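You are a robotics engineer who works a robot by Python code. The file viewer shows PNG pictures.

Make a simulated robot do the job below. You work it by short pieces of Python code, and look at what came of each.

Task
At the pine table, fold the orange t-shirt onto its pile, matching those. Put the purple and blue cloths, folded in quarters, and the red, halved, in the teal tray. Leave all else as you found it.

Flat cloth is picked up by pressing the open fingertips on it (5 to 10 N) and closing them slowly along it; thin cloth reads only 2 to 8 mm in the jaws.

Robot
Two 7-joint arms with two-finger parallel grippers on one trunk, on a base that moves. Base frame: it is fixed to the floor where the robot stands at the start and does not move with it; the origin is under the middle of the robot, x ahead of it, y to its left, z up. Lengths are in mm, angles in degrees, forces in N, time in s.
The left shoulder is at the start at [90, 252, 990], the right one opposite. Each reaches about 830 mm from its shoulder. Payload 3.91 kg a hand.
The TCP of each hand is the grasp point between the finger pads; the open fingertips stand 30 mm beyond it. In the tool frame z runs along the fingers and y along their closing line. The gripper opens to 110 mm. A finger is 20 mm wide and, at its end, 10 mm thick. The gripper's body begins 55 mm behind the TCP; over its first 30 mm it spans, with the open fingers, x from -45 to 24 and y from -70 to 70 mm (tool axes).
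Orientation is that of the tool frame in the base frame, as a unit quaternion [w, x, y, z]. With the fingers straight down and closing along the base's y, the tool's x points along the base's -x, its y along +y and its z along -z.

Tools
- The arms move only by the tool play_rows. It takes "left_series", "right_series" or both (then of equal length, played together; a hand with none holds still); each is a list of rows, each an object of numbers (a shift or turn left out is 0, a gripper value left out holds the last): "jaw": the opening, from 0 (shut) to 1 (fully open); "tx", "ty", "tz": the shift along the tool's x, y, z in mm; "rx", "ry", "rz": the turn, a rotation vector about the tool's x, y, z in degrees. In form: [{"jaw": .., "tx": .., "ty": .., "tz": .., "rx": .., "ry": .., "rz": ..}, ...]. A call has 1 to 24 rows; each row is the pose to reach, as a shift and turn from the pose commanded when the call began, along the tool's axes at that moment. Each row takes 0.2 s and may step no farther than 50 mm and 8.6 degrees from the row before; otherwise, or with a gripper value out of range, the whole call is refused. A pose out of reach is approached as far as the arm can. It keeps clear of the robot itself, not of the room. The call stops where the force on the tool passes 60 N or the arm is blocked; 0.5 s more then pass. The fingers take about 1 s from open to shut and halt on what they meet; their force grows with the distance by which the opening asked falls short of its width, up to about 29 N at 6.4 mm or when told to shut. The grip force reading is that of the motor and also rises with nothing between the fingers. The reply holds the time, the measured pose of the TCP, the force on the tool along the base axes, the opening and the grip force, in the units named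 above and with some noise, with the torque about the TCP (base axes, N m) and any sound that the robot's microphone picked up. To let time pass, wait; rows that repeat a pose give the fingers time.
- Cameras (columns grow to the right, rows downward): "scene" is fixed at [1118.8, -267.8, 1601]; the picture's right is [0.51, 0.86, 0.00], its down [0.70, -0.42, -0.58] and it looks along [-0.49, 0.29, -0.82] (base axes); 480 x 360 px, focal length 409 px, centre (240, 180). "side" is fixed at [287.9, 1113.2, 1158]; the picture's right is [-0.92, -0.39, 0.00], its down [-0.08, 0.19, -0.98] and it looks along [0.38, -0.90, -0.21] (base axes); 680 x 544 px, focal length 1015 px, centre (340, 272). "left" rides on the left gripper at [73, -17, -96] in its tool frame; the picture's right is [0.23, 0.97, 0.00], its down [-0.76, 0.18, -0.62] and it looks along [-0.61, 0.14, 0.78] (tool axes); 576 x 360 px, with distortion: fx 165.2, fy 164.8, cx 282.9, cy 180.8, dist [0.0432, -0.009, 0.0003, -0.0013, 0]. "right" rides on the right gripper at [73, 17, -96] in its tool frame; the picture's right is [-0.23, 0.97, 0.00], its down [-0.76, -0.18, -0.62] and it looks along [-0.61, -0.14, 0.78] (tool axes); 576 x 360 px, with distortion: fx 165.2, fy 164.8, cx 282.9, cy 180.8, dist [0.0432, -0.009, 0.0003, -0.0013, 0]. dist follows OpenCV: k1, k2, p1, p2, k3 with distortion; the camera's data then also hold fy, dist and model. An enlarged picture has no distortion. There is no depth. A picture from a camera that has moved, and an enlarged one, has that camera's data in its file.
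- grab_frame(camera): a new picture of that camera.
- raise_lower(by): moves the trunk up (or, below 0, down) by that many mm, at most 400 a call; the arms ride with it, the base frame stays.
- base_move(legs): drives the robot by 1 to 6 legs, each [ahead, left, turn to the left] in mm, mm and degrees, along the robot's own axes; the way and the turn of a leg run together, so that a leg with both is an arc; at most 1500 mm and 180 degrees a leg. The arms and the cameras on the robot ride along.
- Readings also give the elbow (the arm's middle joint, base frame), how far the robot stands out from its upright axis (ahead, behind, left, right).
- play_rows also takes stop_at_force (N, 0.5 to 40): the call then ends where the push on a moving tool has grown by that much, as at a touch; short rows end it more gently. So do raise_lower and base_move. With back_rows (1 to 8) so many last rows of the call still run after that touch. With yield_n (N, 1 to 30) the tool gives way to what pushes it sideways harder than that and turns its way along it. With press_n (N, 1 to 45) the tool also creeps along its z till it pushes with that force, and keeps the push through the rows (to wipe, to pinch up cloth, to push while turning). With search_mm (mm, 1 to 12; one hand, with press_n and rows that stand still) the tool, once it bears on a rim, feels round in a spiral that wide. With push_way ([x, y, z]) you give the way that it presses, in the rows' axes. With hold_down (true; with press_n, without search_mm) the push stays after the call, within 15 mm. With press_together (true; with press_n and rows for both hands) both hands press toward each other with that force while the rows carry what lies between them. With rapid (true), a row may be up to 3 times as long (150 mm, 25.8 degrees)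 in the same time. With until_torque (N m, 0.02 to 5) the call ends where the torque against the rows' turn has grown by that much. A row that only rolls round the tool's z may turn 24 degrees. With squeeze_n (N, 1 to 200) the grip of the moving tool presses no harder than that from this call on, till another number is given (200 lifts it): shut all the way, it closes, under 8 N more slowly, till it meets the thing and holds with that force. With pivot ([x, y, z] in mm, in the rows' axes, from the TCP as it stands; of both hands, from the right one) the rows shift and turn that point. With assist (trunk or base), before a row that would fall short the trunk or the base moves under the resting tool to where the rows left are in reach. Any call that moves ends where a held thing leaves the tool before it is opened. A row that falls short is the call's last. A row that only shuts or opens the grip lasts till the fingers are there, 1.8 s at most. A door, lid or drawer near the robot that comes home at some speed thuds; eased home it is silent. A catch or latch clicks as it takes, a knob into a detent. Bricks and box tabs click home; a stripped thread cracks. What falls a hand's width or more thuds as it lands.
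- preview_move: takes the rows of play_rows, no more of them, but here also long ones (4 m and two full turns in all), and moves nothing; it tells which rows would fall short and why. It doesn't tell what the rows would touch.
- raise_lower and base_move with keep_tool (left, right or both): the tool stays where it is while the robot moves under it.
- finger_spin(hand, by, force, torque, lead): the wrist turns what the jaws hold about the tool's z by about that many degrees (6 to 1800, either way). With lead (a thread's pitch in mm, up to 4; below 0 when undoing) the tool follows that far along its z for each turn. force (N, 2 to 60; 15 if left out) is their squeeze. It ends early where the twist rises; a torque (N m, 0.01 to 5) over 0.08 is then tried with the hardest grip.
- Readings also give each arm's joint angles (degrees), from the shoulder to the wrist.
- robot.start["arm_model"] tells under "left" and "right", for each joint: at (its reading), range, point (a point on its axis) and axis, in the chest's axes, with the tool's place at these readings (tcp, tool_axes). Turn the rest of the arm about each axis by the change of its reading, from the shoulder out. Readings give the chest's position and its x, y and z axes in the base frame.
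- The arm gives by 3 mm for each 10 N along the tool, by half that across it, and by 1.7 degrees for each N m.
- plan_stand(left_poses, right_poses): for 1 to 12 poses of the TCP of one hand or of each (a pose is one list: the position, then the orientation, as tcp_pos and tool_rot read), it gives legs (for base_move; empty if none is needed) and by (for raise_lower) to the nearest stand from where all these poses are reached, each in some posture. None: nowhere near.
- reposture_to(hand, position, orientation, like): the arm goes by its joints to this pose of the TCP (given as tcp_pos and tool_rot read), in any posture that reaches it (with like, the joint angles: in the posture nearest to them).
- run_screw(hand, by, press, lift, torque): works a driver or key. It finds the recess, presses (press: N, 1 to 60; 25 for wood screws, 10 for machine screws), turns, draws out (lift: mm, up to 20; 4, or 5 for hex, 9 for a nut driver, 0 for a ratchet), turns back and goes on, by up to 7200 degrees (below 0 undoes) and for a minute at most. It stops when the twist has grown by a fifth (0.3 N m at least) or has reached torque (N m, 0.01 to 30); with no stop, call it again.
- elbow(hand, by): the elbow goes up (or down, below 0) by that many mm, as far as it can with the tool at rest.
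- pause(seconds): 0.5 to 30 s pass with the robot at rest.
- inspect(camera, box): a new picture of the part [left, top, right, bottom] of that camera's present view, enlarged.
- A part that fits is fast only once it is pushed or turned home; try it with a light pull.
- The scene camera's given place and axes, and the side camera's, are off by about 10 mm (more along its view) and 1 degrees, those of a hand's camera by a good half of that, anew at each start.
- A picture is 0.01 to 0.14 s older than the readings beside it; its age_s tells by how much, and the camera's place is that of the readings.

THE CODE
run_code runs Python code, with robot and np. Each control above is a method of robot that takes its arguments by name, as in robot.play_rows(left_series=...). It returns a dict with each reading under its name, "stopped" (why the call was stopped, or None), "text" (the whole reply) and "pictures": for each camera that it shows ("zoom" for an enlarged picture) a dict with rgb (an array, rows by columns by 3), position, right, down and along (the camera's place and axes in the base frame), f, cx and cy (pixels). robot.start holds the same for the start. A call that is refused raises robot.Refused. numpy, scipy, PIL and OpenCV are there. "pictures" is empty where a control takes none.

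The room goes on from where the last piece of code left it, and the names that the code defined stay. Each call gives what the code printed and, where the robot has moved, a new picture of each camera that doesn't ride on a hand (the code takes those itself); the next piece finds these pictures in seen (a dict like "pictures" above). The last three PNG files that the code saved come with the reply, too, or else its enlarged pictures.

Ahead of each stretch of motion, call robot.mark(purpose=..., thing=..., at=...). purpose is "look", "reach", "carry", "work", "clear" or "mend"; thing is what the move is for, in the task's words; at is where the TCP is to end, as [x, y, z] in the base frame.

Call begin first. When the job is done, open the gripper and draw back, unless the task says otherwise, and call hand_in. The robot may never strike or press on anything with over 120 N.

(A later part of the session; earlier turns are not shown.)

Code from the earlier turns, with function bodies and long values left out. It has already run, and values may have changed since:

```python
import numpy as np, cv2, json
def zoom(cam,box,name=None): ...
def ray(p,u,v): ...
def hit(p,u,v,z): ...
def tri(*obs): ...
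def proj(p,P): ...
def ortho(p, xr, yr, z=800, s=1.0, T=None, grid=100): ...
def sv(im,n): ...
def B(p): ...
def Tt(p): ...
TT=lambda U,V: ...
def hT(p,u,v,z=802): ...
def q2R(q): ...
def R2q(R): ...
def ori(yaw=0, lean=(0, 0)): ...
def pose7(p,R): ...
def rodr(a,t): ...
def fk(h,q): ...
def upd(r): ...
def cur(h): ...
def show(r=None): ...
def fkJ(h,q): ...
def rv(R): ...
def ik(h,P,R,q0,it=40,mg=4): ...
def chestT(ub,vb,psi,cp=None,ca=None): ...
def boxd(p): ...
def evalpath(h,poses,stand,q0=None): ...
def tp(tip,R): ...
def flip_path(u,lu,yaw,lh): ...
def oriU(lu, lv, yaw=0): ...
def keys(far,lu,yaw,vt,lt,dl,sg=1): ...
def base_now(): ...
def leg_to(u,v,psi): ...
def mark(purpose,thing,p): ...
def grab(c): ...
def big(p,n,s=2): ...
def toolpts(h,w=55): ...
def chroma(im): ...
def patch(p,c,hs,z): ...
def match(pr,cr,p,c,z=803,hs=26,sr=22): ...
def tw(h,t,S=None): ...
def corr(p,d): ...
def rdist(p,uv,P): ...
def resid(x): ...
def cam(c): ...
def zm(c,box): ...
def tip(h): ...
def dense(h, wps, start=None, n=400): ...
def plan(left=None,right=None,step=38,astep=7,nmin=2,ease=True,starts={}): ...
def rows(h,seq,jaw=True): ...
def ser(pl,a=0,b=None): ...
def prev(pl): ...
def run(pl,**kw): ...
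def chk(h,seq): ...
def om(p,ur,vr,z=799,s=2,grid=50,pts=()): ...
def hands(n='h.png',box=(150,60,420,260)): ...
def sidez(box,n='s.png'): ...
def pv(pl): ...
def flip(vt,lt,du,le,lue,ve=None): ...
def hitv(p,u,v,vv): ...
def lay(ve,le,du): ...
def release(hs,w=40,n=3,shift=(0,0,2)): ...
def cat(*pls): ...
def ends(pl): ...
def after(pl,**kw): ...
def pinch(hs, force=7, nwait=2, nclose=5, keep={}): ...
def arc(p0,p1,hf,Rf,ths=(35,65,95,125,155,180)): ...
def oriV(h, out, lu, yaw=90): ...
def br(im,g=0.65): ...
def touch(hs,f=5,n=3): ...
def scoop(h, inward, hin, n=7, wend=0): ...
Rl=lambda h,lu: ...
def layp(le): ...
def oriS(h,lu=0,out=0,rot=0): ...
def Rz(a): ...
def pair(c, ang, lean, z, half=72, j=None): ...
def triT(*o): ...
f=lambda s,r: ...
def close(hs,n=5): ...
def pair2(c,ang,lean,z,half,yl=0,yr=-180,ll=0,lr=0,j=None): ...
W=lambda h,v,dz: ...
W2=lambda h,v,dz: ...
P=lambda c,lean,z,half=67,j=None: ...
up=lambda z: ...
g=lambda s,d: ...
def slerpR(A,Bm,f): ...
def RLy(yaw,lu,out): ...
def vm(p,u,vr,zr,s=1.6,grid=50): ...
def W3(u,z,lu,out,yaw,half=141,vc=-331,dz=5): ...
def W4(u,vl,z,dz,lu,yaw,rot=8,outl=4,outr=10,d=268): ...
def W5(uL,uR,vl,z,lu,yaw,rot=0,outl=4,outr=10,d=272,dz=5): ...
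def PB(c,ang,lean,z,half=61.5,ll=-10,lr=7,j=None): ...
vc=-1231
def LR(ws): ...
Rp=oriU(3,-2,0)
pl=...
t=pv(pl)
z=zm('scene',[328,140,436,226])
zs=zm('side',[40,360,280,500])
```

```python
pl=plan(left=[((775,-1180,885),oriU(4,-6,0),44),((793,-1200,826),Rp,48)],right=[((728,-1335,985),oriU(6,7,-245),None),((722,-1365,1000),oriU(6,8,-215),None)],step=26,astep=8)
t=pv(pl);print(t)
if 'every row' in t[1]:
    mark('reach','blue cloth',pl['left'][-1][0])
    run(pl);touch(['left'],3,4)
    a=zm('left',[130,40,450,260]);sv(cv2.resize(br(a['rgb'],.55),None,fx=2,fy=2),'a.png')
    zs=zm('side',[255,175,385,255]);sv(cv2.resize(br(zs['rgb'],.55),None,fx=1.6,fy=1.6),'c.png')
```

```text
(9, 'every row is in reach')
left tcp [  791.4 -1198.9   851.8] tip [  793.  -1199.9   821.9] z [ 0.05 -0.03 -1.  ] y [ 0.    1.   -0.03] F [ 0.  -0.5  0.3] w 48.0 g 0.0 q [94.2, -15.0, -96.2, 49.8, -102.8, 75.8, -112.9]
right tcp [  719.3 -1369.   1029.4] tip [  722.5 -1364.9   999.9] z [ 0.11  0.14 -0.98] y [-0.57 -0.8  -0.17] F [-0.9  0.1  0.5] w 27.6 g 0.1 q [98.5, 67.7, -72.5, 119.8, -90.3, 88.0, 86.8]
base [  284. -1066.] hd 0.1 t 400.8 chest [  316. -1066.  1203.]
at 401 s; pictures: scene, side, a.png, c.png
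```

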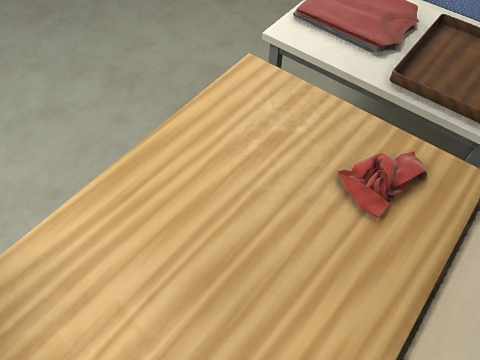

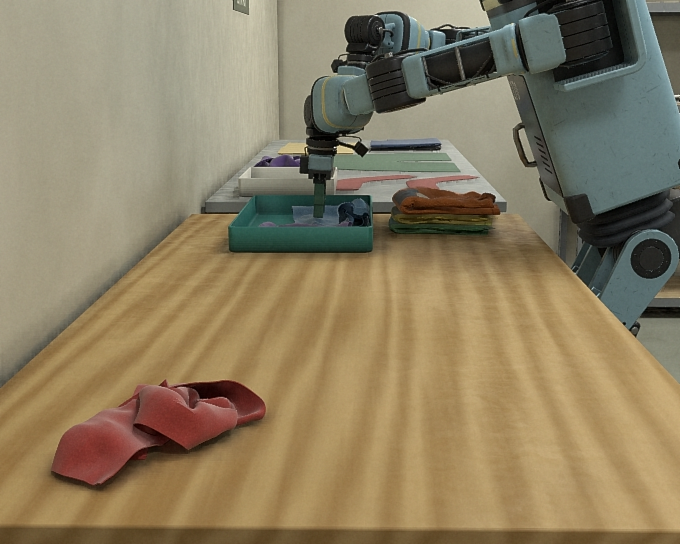

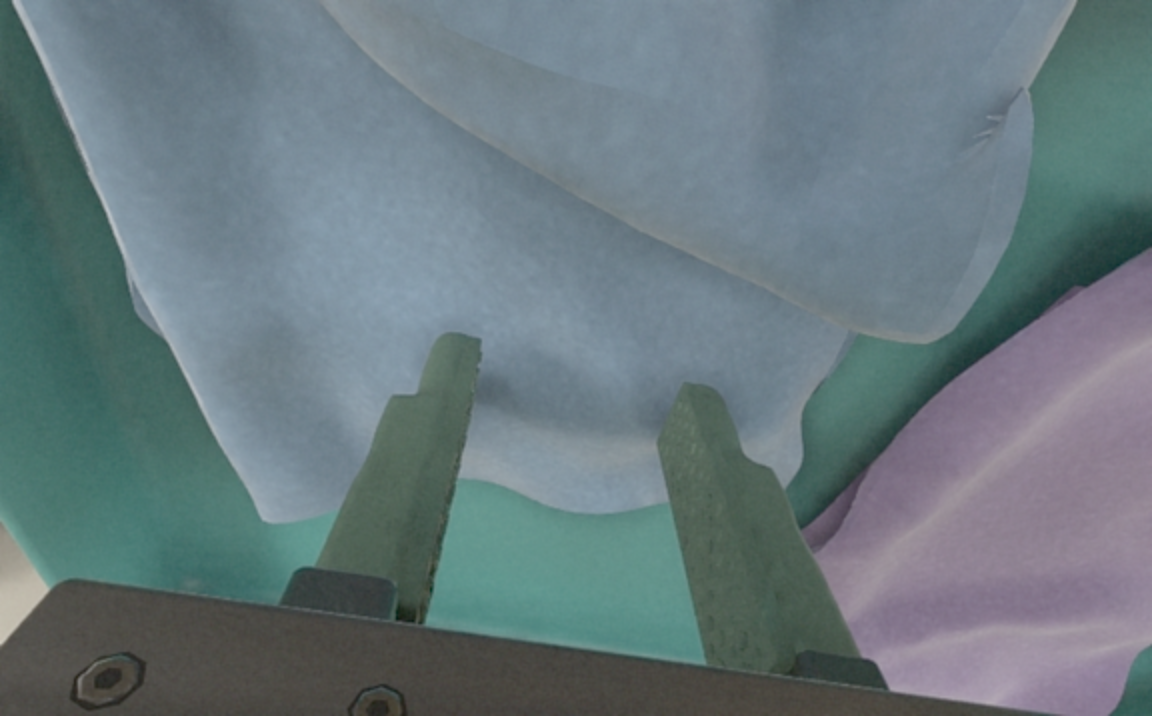

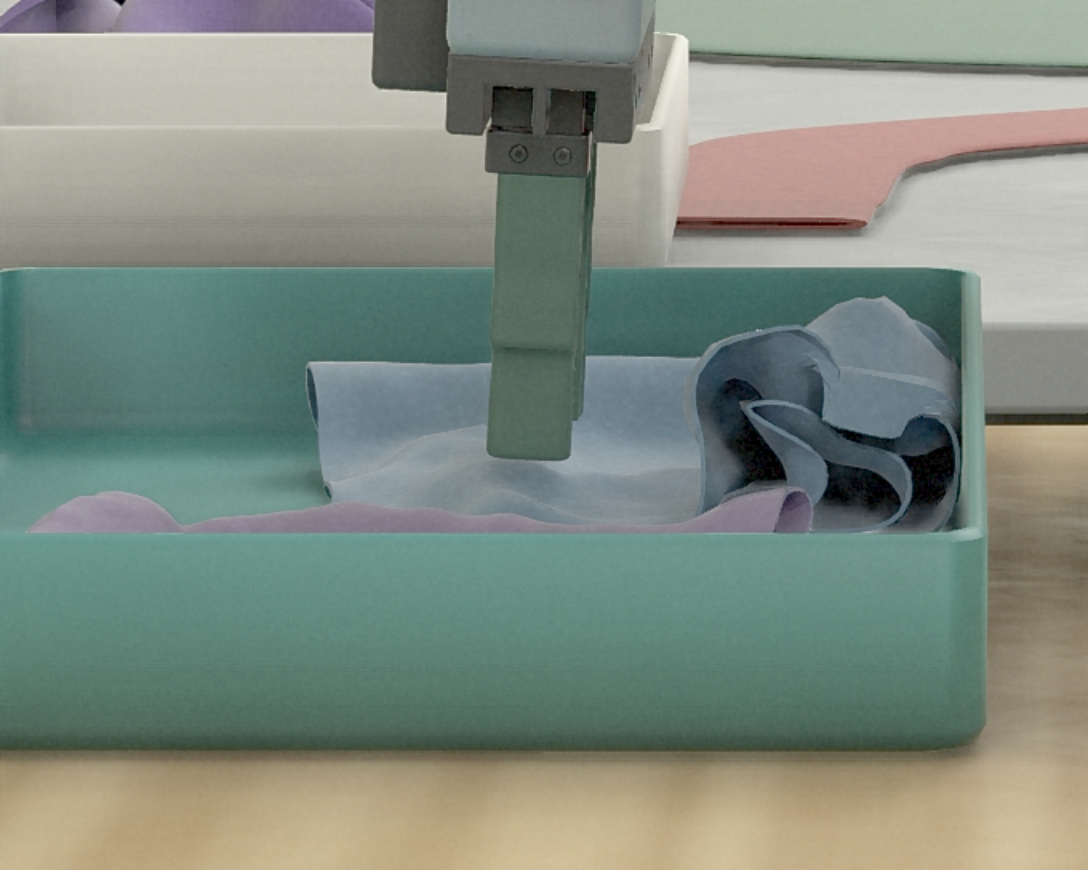

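```python
mark('work','blue cloth',np.array([832,-1198,842.]))
r=upd(robot.play_rows(left_series=[{'tz':4},{'tz':8},{'tz':11},{'tz':14},{'tz':17}],stop_at_force=2.0));show(r)
p0=tip('left')
pl=plan(left=[(p0+[42,0,0.7],oriU(10,-2,0),None)],step=9,astep=3)
print(pv(pl))
```

```text
STOPPED: stopped in row 5 (left hand): the force on the tool changed by as much as was asked; the commanded pose now lies on the row's line, as far along as the tool got
left tcp [  791.7 -1199.8   837.8] tip [  793.3 -1200.7   807.9] z [ 0.05 -0.03 -1.  ] y [ 0.    1.   -0.03] F [ 0.3 -0.6  1. ] w 48.0 g 0.2 q [92.8, -16.3, -96.9, 46.8, -103.2, 74.6, -114.3]
right tcp [  719.3 -1369.1  1029.3] tip [  722.5 -1365.    999.8] z [ 0.11  0.14 -0.98] y [-0.57 -0.8  -0.17] F [-0.8 -0.1  0.6] w 27.6 g 0.1 q [98.5, 67.7, -72.5, 119.8, -90.3, 88.0, 86.8]
base [  284. -1066.] hd 0.1 t 402.6 chest [  316. -1066.  1203.]
(6, "left hand would fall short: row 6 (row 6: the arm would meet the robot's body; short by 4.0 mm and 1.0 degrees; the last pose is in reach with the trunk moved by -50.0 mm; with assist the robot looks for a place from which the row")
at 403 s; pictures: scene, side
```

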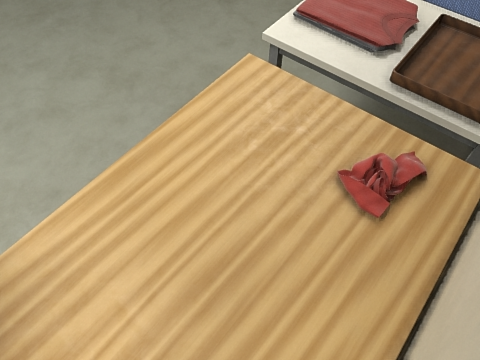

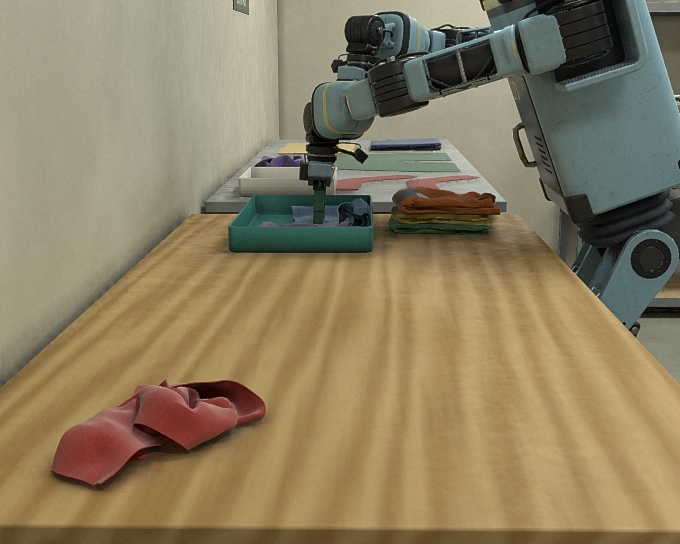

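```python
pl=plan(left=[(p0+[40,1,1.2],oriU(14,-3,0),None)],step=8,astep=3)
t=pv(pl);print(t)
if 'every row' in t[1]:
    run(pl,press_n=2);show()
    a=zm('left',[100,0,480,260]);sv(cv2.resize(br(a['rgb'],.55),None,fx=2,fy=2),'a.png')
    zs=zm('side',[255,175,385,255]);sv(cv2.resize(br(zs['rgb'],.55),None,fx=1.6,fy=1.6),'c.png')
```

```text
(6, 'every row is in reach')
left tcp [  826.1 -1197.6   839.6] tip [  833.4 -1199.3   810.5] z [ 0.24 -0.06 -0.97] y [-0.    1.   -0.06] F [ 0.  -0.8  0.5] w 47.4 g 1.4 q [94.2, -14.8, -100.2, 49.5, -110.7, 67.5, -108.9]
right tcp [  719.3 -1369.   1029.5] tip [  722.5 -1364.9  1000. ] z [ 0.11  0.14 -0.98] y [-0.57 -0.8  -0.17] F [-0.9  0.   0.5] w 27.6 g 0.0 q [98.5, 67.7, -72.5, 119.8, -90.3, 88.0, 86.8]
base [  284. -1066.] hd 0.1 t 404.4 chest [  316. -1065.  1203.]
at 405 s; pictures: scene, side, a.png, c.png
```

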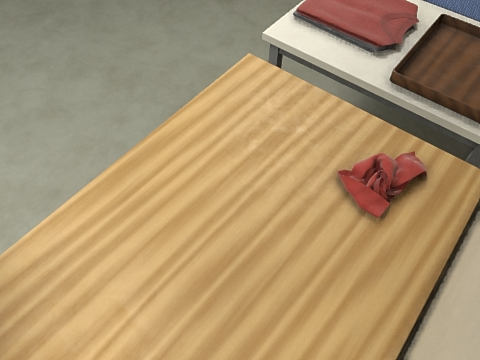

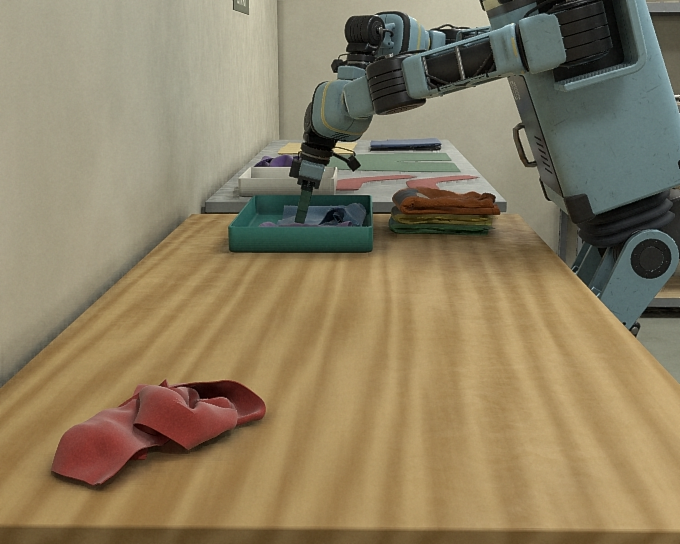

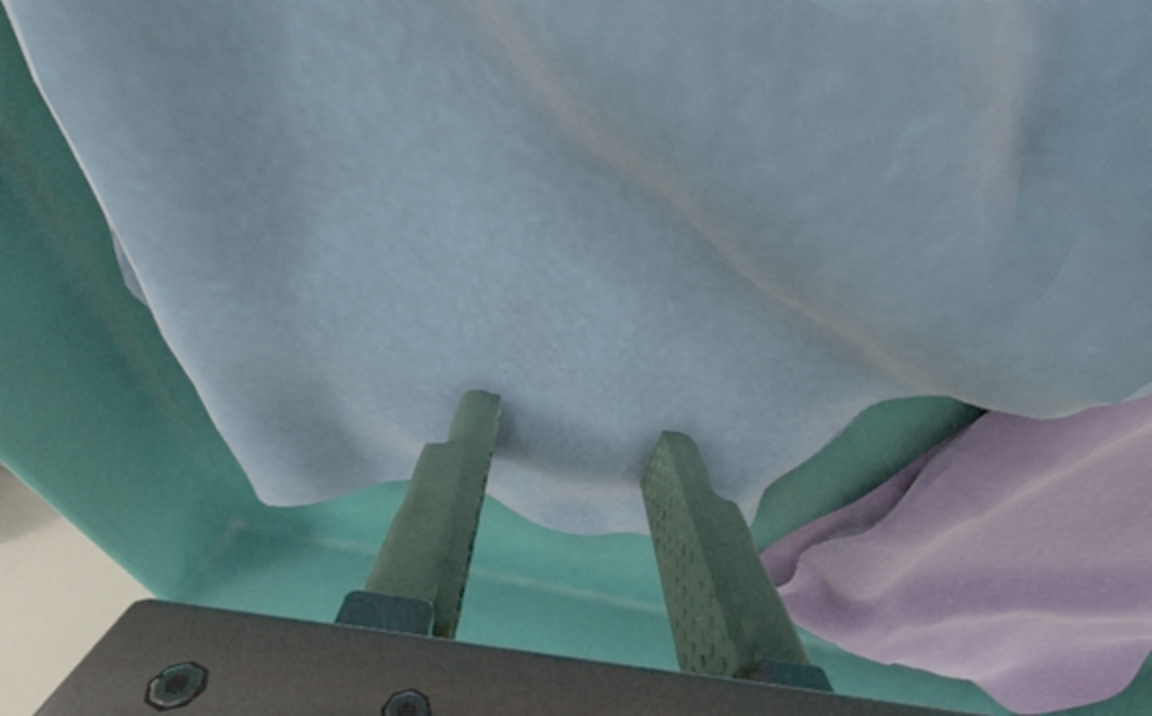

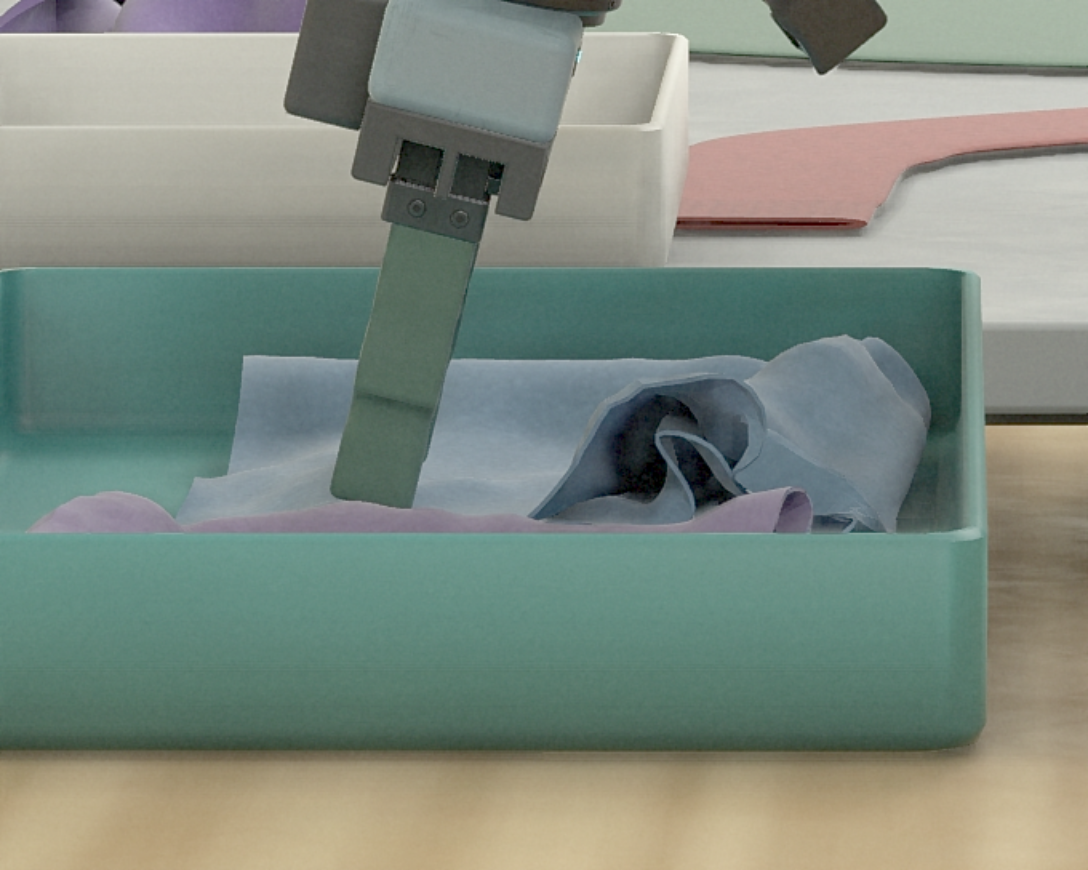

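```python
pl=plan(left=[((832,-1195,860),oriU(13,-4,0),None),((822,-1150,950),oriU(10,-6,3),44)],right=[((720,-1368,1000),oriU(6,12,-190),None),((718,-1368,1002),oriU(6,16,-165),None)],step=28,astep=8.3)
t=pv(pl);print(t)
if 'every row' in t[1]:
    mark('clear','blue cloth',pl['left'][-1][0])
    run(pl);show()
    a=cam('left');sv(cv2.resize(br(a['rgb'],.6),None,fx=2,fy=2),'a.png')
    zs=zm('side',[275,190,375,240]);sv(cv2.resize(br(zs['rgb'],.55),None,fx=1.6,fy=1.6),'c.png')
    a=zm('left',[100,0,400,190]);b=cam('right');sv(np.hstack([br(om(b,(660,960),(-1360,-1080),z=822,s=3,grid=20),.7),br(om(a,(660,960),(-1360,-1080),z=818,s=3,grid=20),.7)]),'b.png')
```

```text
(8, 'every row is in reach')
left tcp [  816.9 -1146.8   979.8] tip [  822.2 -1149.9   950.4] z [ 0.18 -0.11 -0.98] y [-0.05  0.99 -0.12] F [ 0.3 -0.9  0.3] w 45.0 g 0.0 q [106.8, 0.4, -90.7, 73.7, -101.1, 79.7, -102.4]
right tcp [  714.4 -1376.7  1030.5] tip [  717.6 -1368.4  1001.8] z [ 0.11  0.28 -0.96] y [ 0.26 -0.94 -0.24] F [-0.6 -0.4  0.6] w 27.6 g 0.2 q [94.2, 72.3, -68.6, 118.9, -84.3, 82.0, 31.6]
base [  284. -1066.] hd 0.1 t 406.6 chest [  316. -1066.  1203.]
at 407 s; pictures: scene, side, a.png, c.png, b.png
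```

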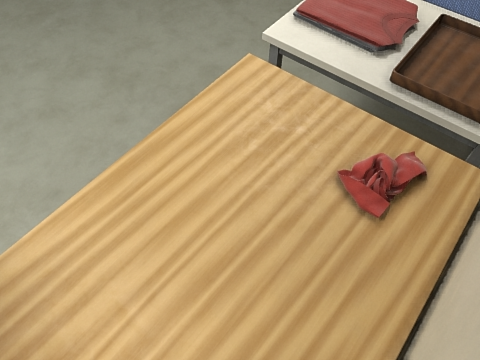

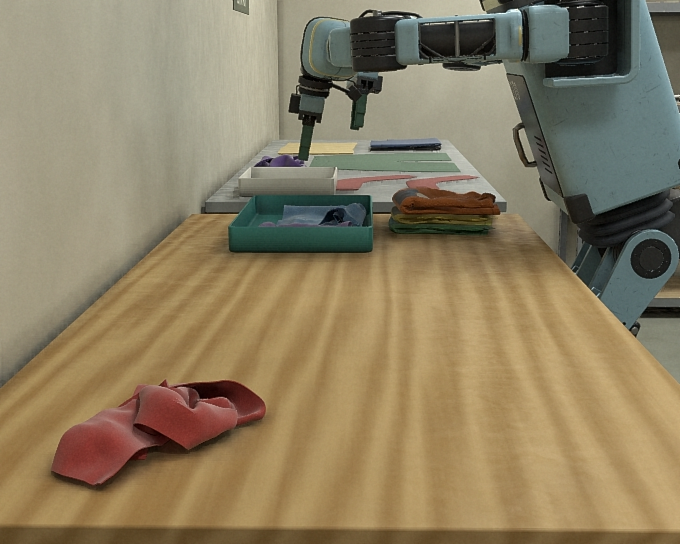

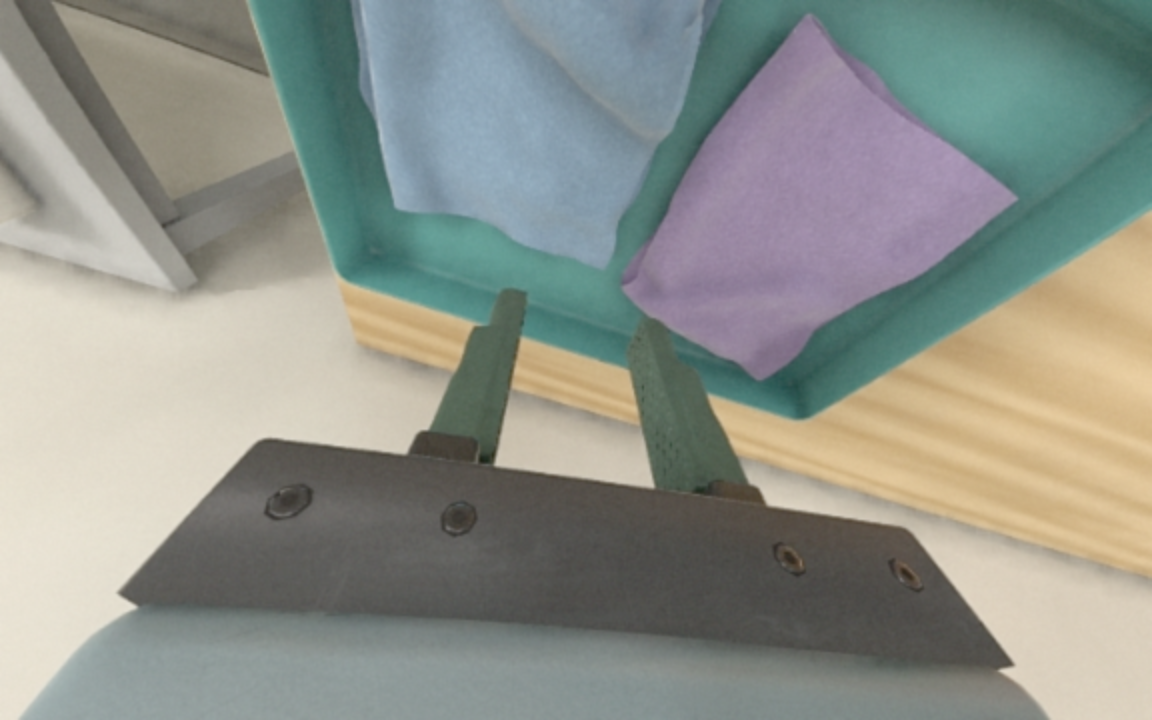

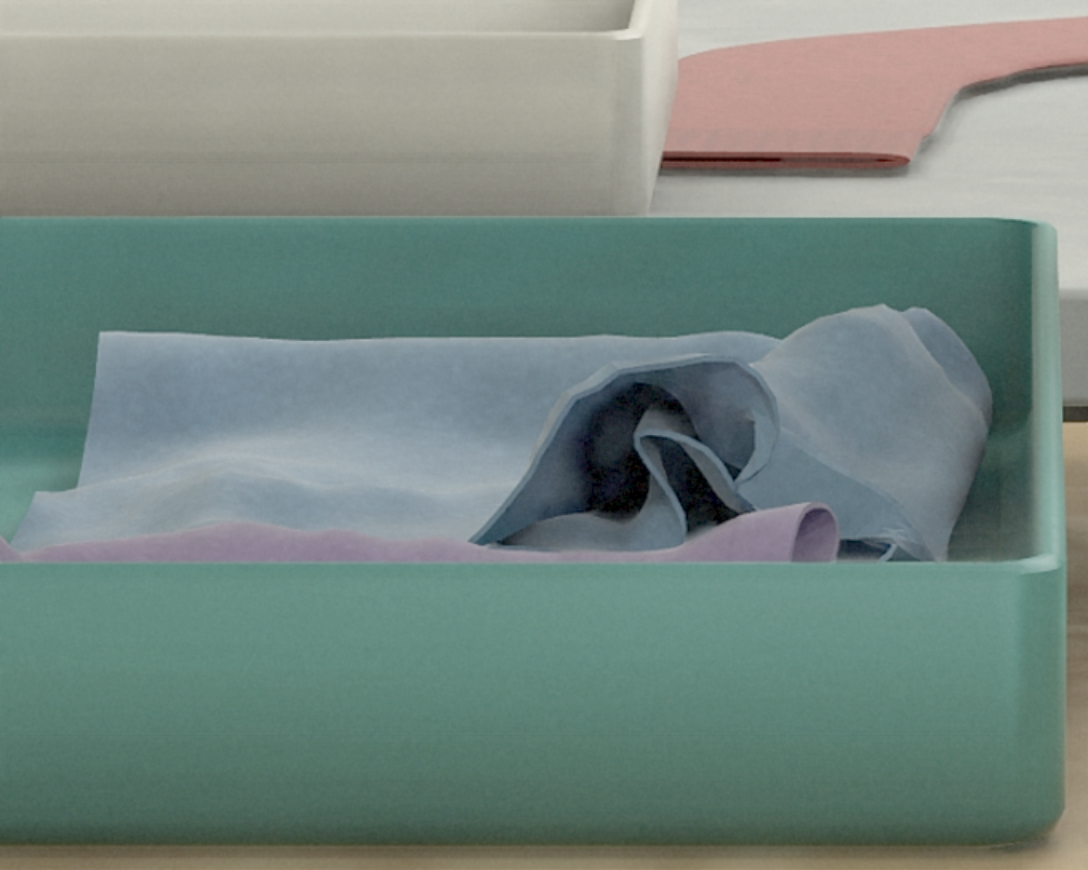

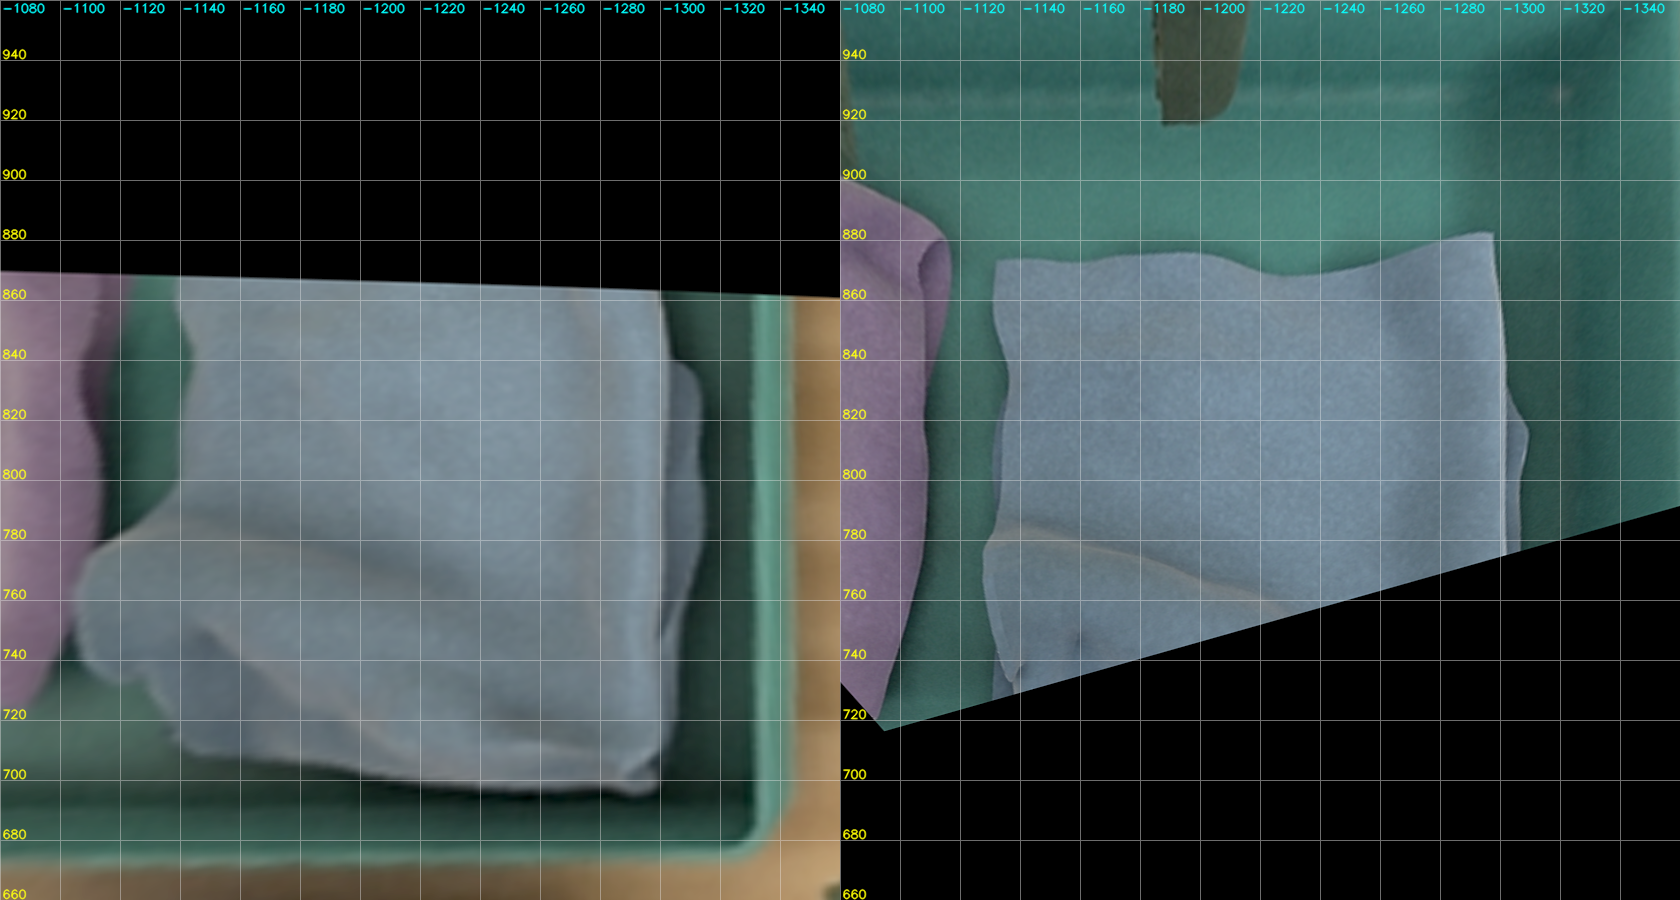

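```python
pl=plan(left=[((838,-1070,940),oriU(10,-6,5),44),((850,-990,935),oriU(10,-6,8),44)],right=[((716,-1366,1003),oriU(6,20,-145),None),((714,-1362,1005),oriU(6,24,-125),None)],step=30,astep=8.3)
t=pv(pl);print(t)
if 'every row' in t[1]:
    mark('reach','red cloth',np.array([899,128,830.]))
    run(pl);show()
    a=cam('left');sv(cv2.resize(br(a['rgb'],.6),None,fx=2,fy=2),'a.png')
    P_=lambda p,q:np.array(proj(p,B(np.array(q,float)))).round()
    print(P_(a,(873,-1133,810)),P_(a,(710,-1133,810)))
    c0=P_(a,(810,-1133,812));x,y=int(c0[0]),int(c0[1])
    a1=zm('left',[max(0,x-70),max(0,y-75),x+70,y+65]);sv(cv2.resize(br(a1['rgb'],.55),None,fx=2.2,fy=2.2),'b.png')
```

```text
(7, 'every row is in reach')
left tcp [ 844.7 -987.4  964.4] tip [ 849.8 -990.5  935. ] z [ 0.17 -0.1  -0.98] y [-0.14  0.98 -0.13] F [-0.  -0.9  0.2] w 45.0 g 0.0 q [105.0, 23.9, -90.6, 87.3, -100.6, 77.6, -107.0]
right tcp [  710.9 -1373.8  1032.2] tip [  714.  -1361.6  1005. ] z [ 0.1   0.41 -0.91] y [ 0.82 -0.56 -0.16] F [-0.4 -0.2  0.9] w 27.6 g 0.0 q [92.3, 75.3, -68.1, 118.1, -77.9, 75.6, -13.0]
base [  284. -1066.] hd 0.1 t 408.5 chest [  316. -1066.  1203.]
[195.  71.] [-10000. -10000.]
at 408 s; pictures: scene, side, a.png, b.png
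```

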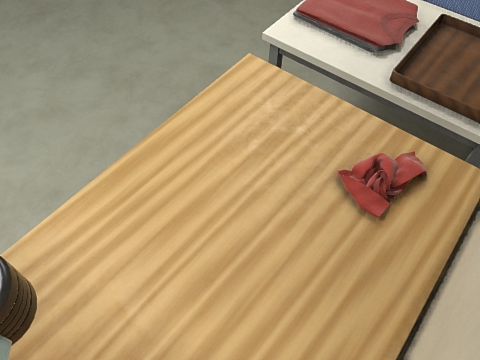

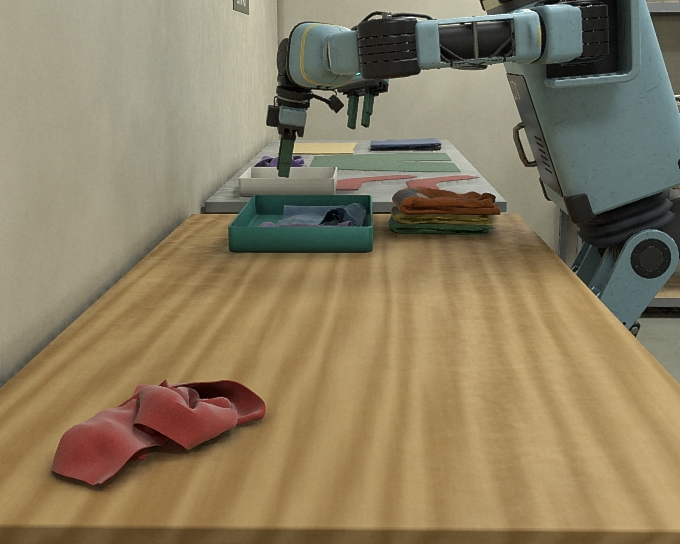

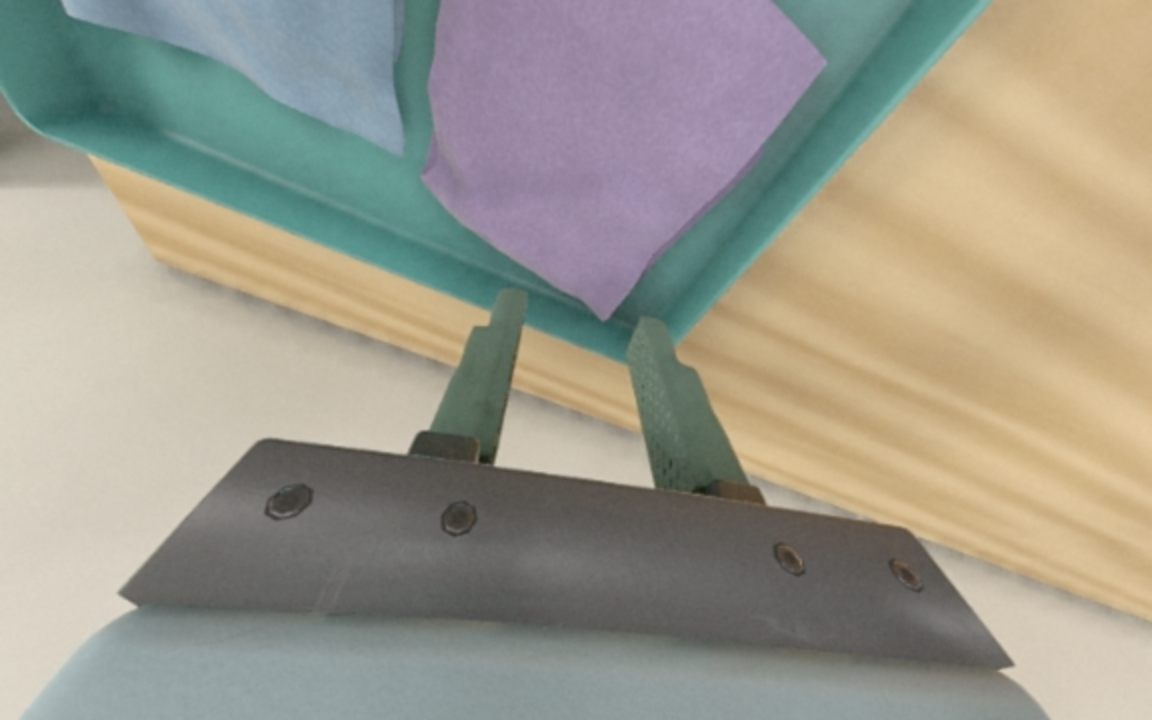

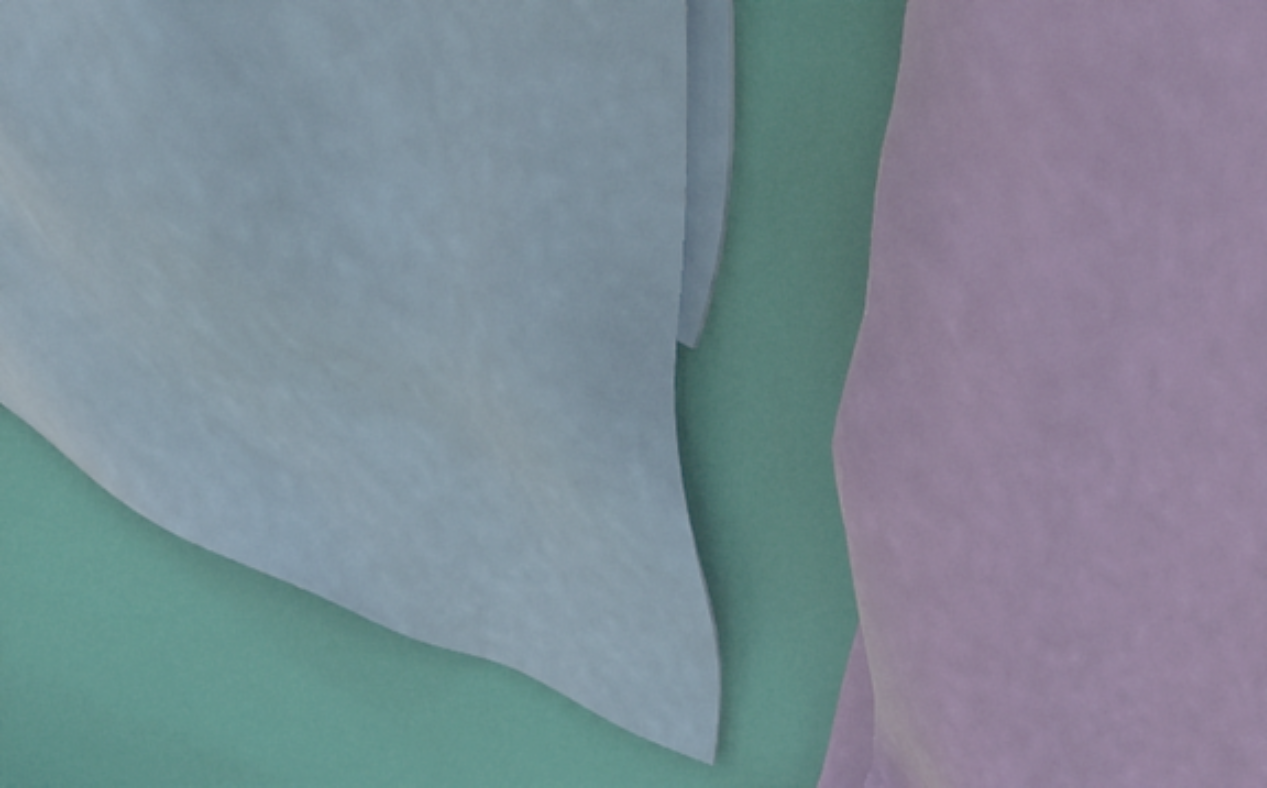

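```python
print('low',hT(a1,697/2.2,348/2.2,805),'top',hT(a1,715/2.2,764/2.2,807))
a2=zm('left',[170,0,230,80]);sv(cv2.resize(br(a2['rgb'],.5),None,fx=2.2,fy=2.2),'a.png')
b=cam('right');sv(cv2.resize(br(b['rgb'],.6),None,fx=2,fy=2),'b.png')
```

```text
low [  833. -1130.   805.] top [  880. -1126.   807.]
at 408 s; pictures: a.png, b.png
```

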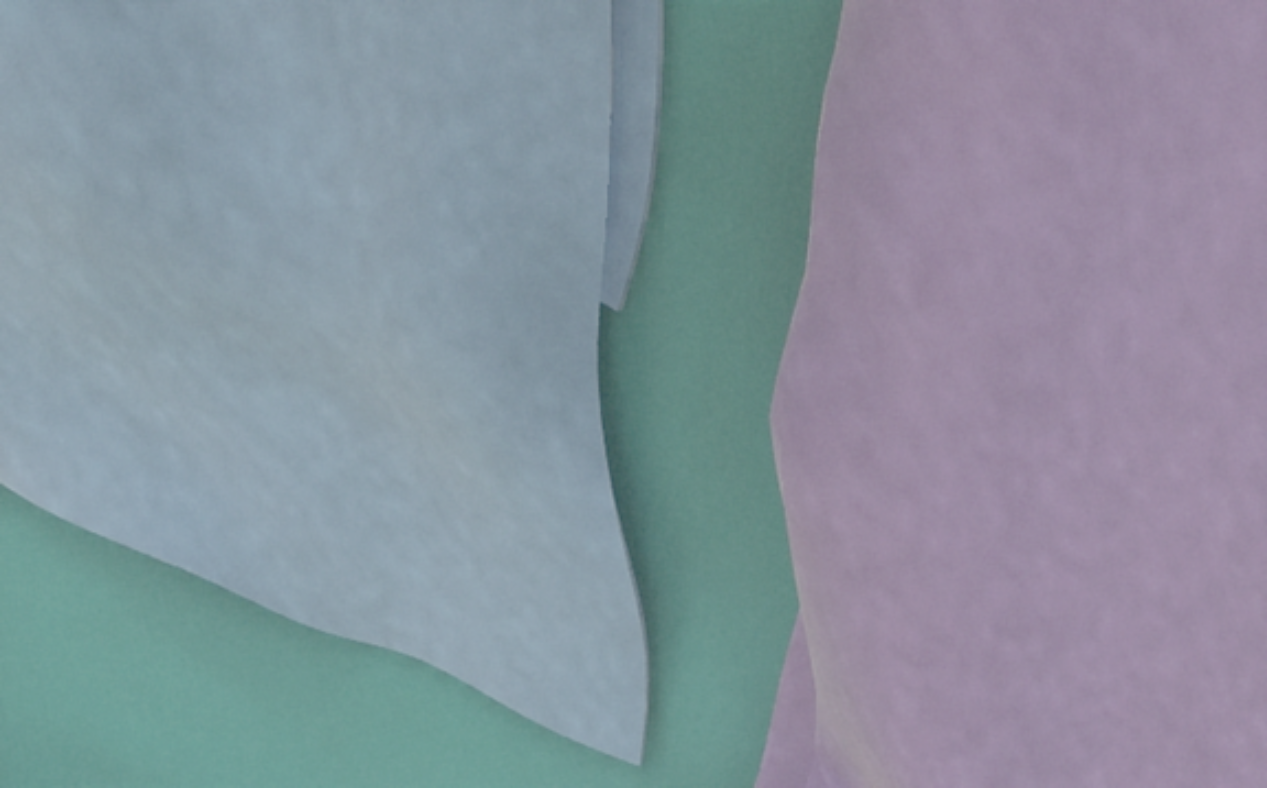

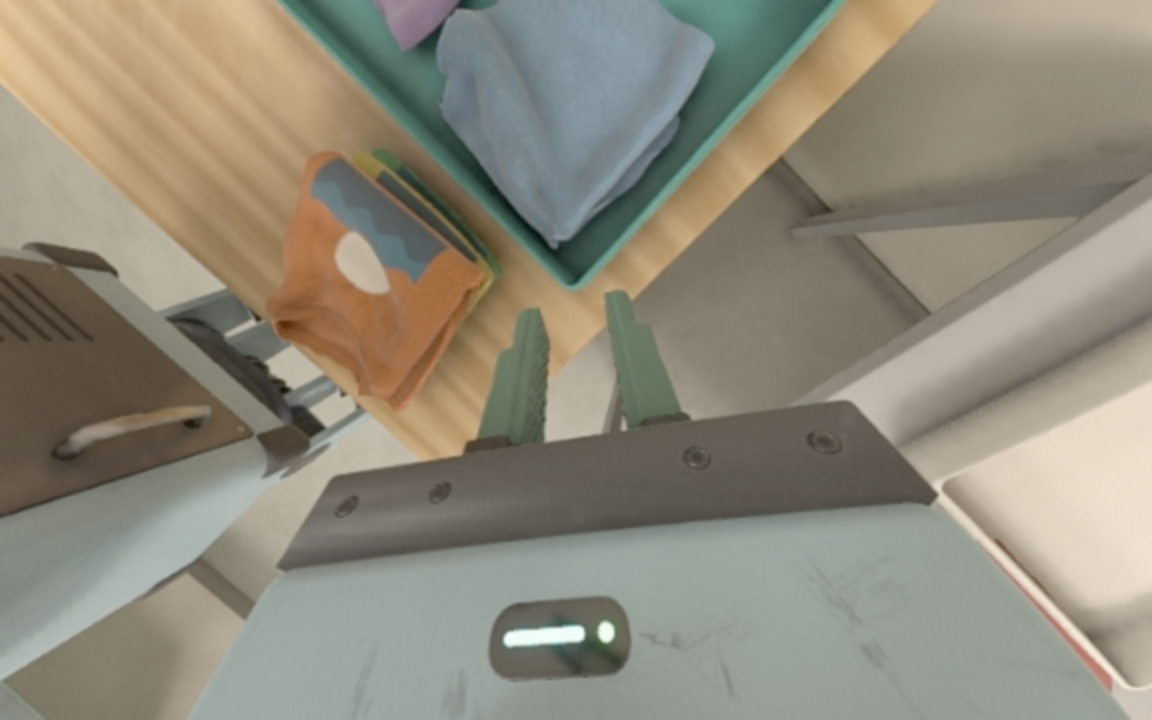

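```python
Rq=oriU(0,0,-180)
pl=plan(right=[((765,-1290,950),oriU(3,10,-152),70),((804,-1222,885),oriU(0,1,-178),88),((808,-1216,830),Rq,90)],
        left=[((835,-992,945),oriU(8,-8,30),44),((818,-995,952),oriU(6,-10,52),48),((800,-998,955),oriU(4,-12,72),52)],step=28,astep=8.3)
t=pv(pl);print(t)
if 'every row' in t[1]:
    mark('mend','blue cloth',pl['right'][-1][0])
    run(pl)
    r=upd(robot.play_rows(right_series=[{'tz':5},{'tz':9},{'tz':13},{'tz':16},{'tz':19},{'tz':22}],stop_at_force=3.0));show(r)
    b=cam('right');sv(cv2.resize(br(b['rgb'],.6),None,fx=2,fy=2),'b.png')
    zs=zm('side',[255,175,385,255]);sv(cv2.resize(br(zs['rgb'],.55),None,fx=1.6,fy=1.6),'c.png')
```

```text
(12, 'every row is in reach')
STOPPED: stopped in row 6 (right hand): the force on the tool changed by as much as was asked; the commanded pose now lies on the row's line, as far along as the tool got
left tcp [ 797.5 -991.9  983.4] tip [ 799.6 -998.1  954.1] z [ 0.07 -0.21 -0.98] y [-0.95  0.28 -0.13] F [ 0.1 -0.7  0.4] w 51.0 g 0.0 q [101.8, 28.5, -83.6, 96.4, -96.1, 80.6, -40.2]
right tcp [  808.9 -1216.8   844.6] tip [  809.  -1216.8   814.6] z [ 0. -0. -1.] y [ 0. -1.  0.] F [-0.3 -0.6  1.7] w 88.4 g 0.1 q [88.0, 29.3, -85.1, 85.5, -108.9, 82.4, 56.4]
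base [  284. -1066.] hd 0.1 t 413.0 chest [  315. -1065.  1203.]
at 413 s; pictures: scene, side, b.png, c.png
```

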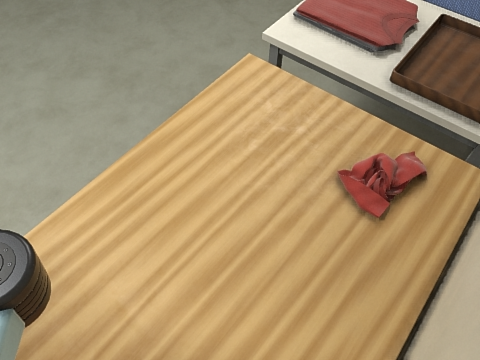

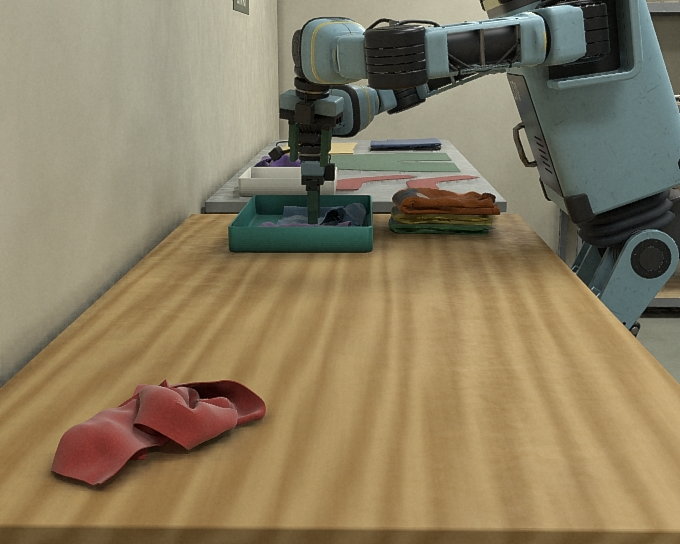

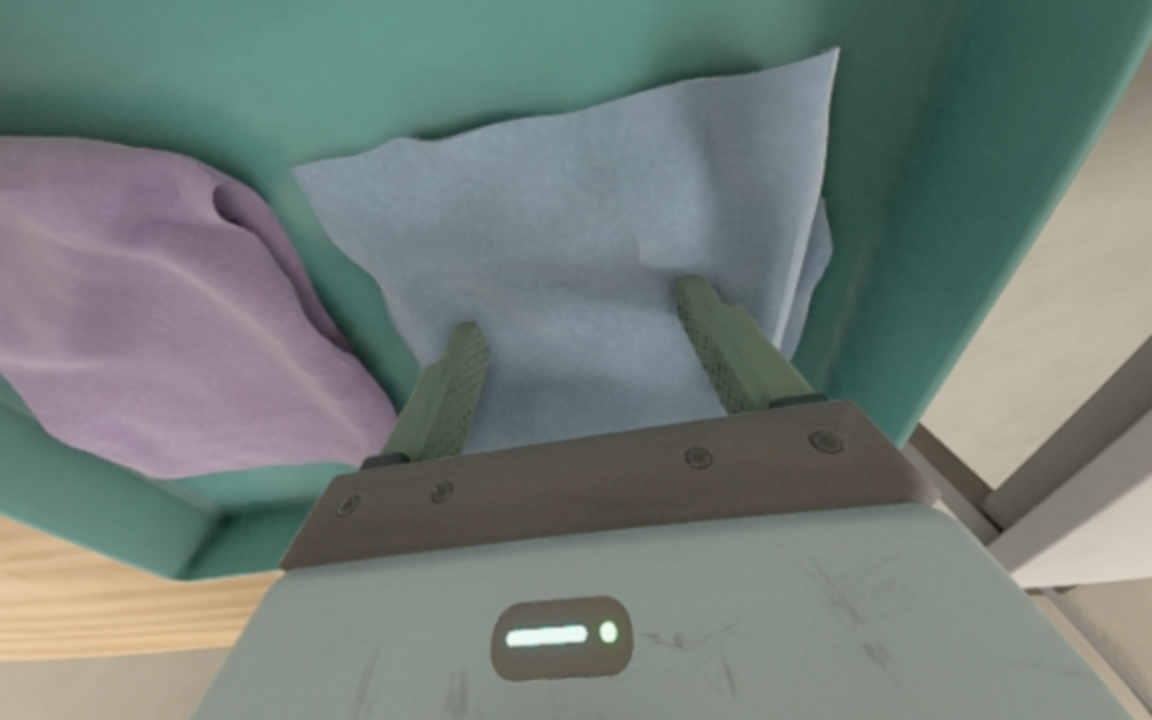

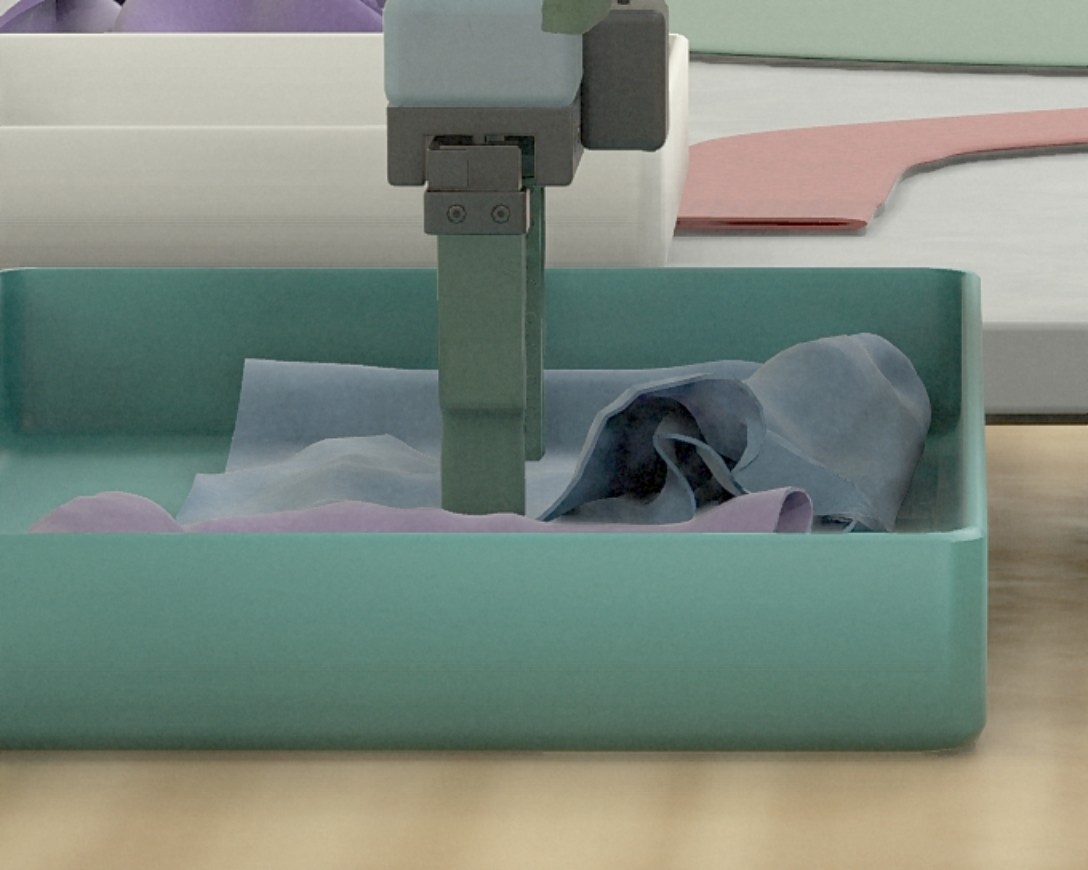

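```python
b0=cam('right');p0=tip('right')
pl=plan(right=[(p0+[44,2,0],Rq,None)],step=8)
run(pl,press_n=3);show()
b=cam('right');sv(np.hstack([br(om(b0,(760,960),(-1350,-1100),z=815,s=3.2,grid=20),.6),br(om(b,(760,960),(-1350,-1100),z=815,s=3.2,grid=20),.6)]),'b.png')
zs=zm('side',[255,175,385,255]);sv(cv2.resize(br(zs['rgb'],.55),None,fx=1.6,fy=1.6),'c.png')
a=cam('left');sv(cv2.resize(br(a['rgb'],.6),None,fx=2,fy=2),'a.png')
```

```text
left tcp [ 797.6 -991.9  983.5] tip [ 799.7 -998.1  954.2] z [ 0.07 -0.21 -0.98] y [-0.95  0.28 -0.13] F [ 0.1 -0.7  0.8] w 51.0 g 0.1 q [101.8, 28.5, -83.6, 96.4, -96.1, 80.6, -40.2]
right tcp [  852. -1215.   845.] tip [  851.8 -1215.1   815. ] z [-0.01 -0.   -1.  ] y [ 0. -1.  0.] F [-1.3 -0.6  3. ] w 88.4 g 0.0 q [89.5, 23.5, -84.2, 71.9, -106.9, 82.1, 48.4]
base [  284. -1066.] hd 0.1 t 414.7 chest [  315. -1065.  1203.]
at 415 s; pictures: scene, side, b.png, c.png, a.png
```

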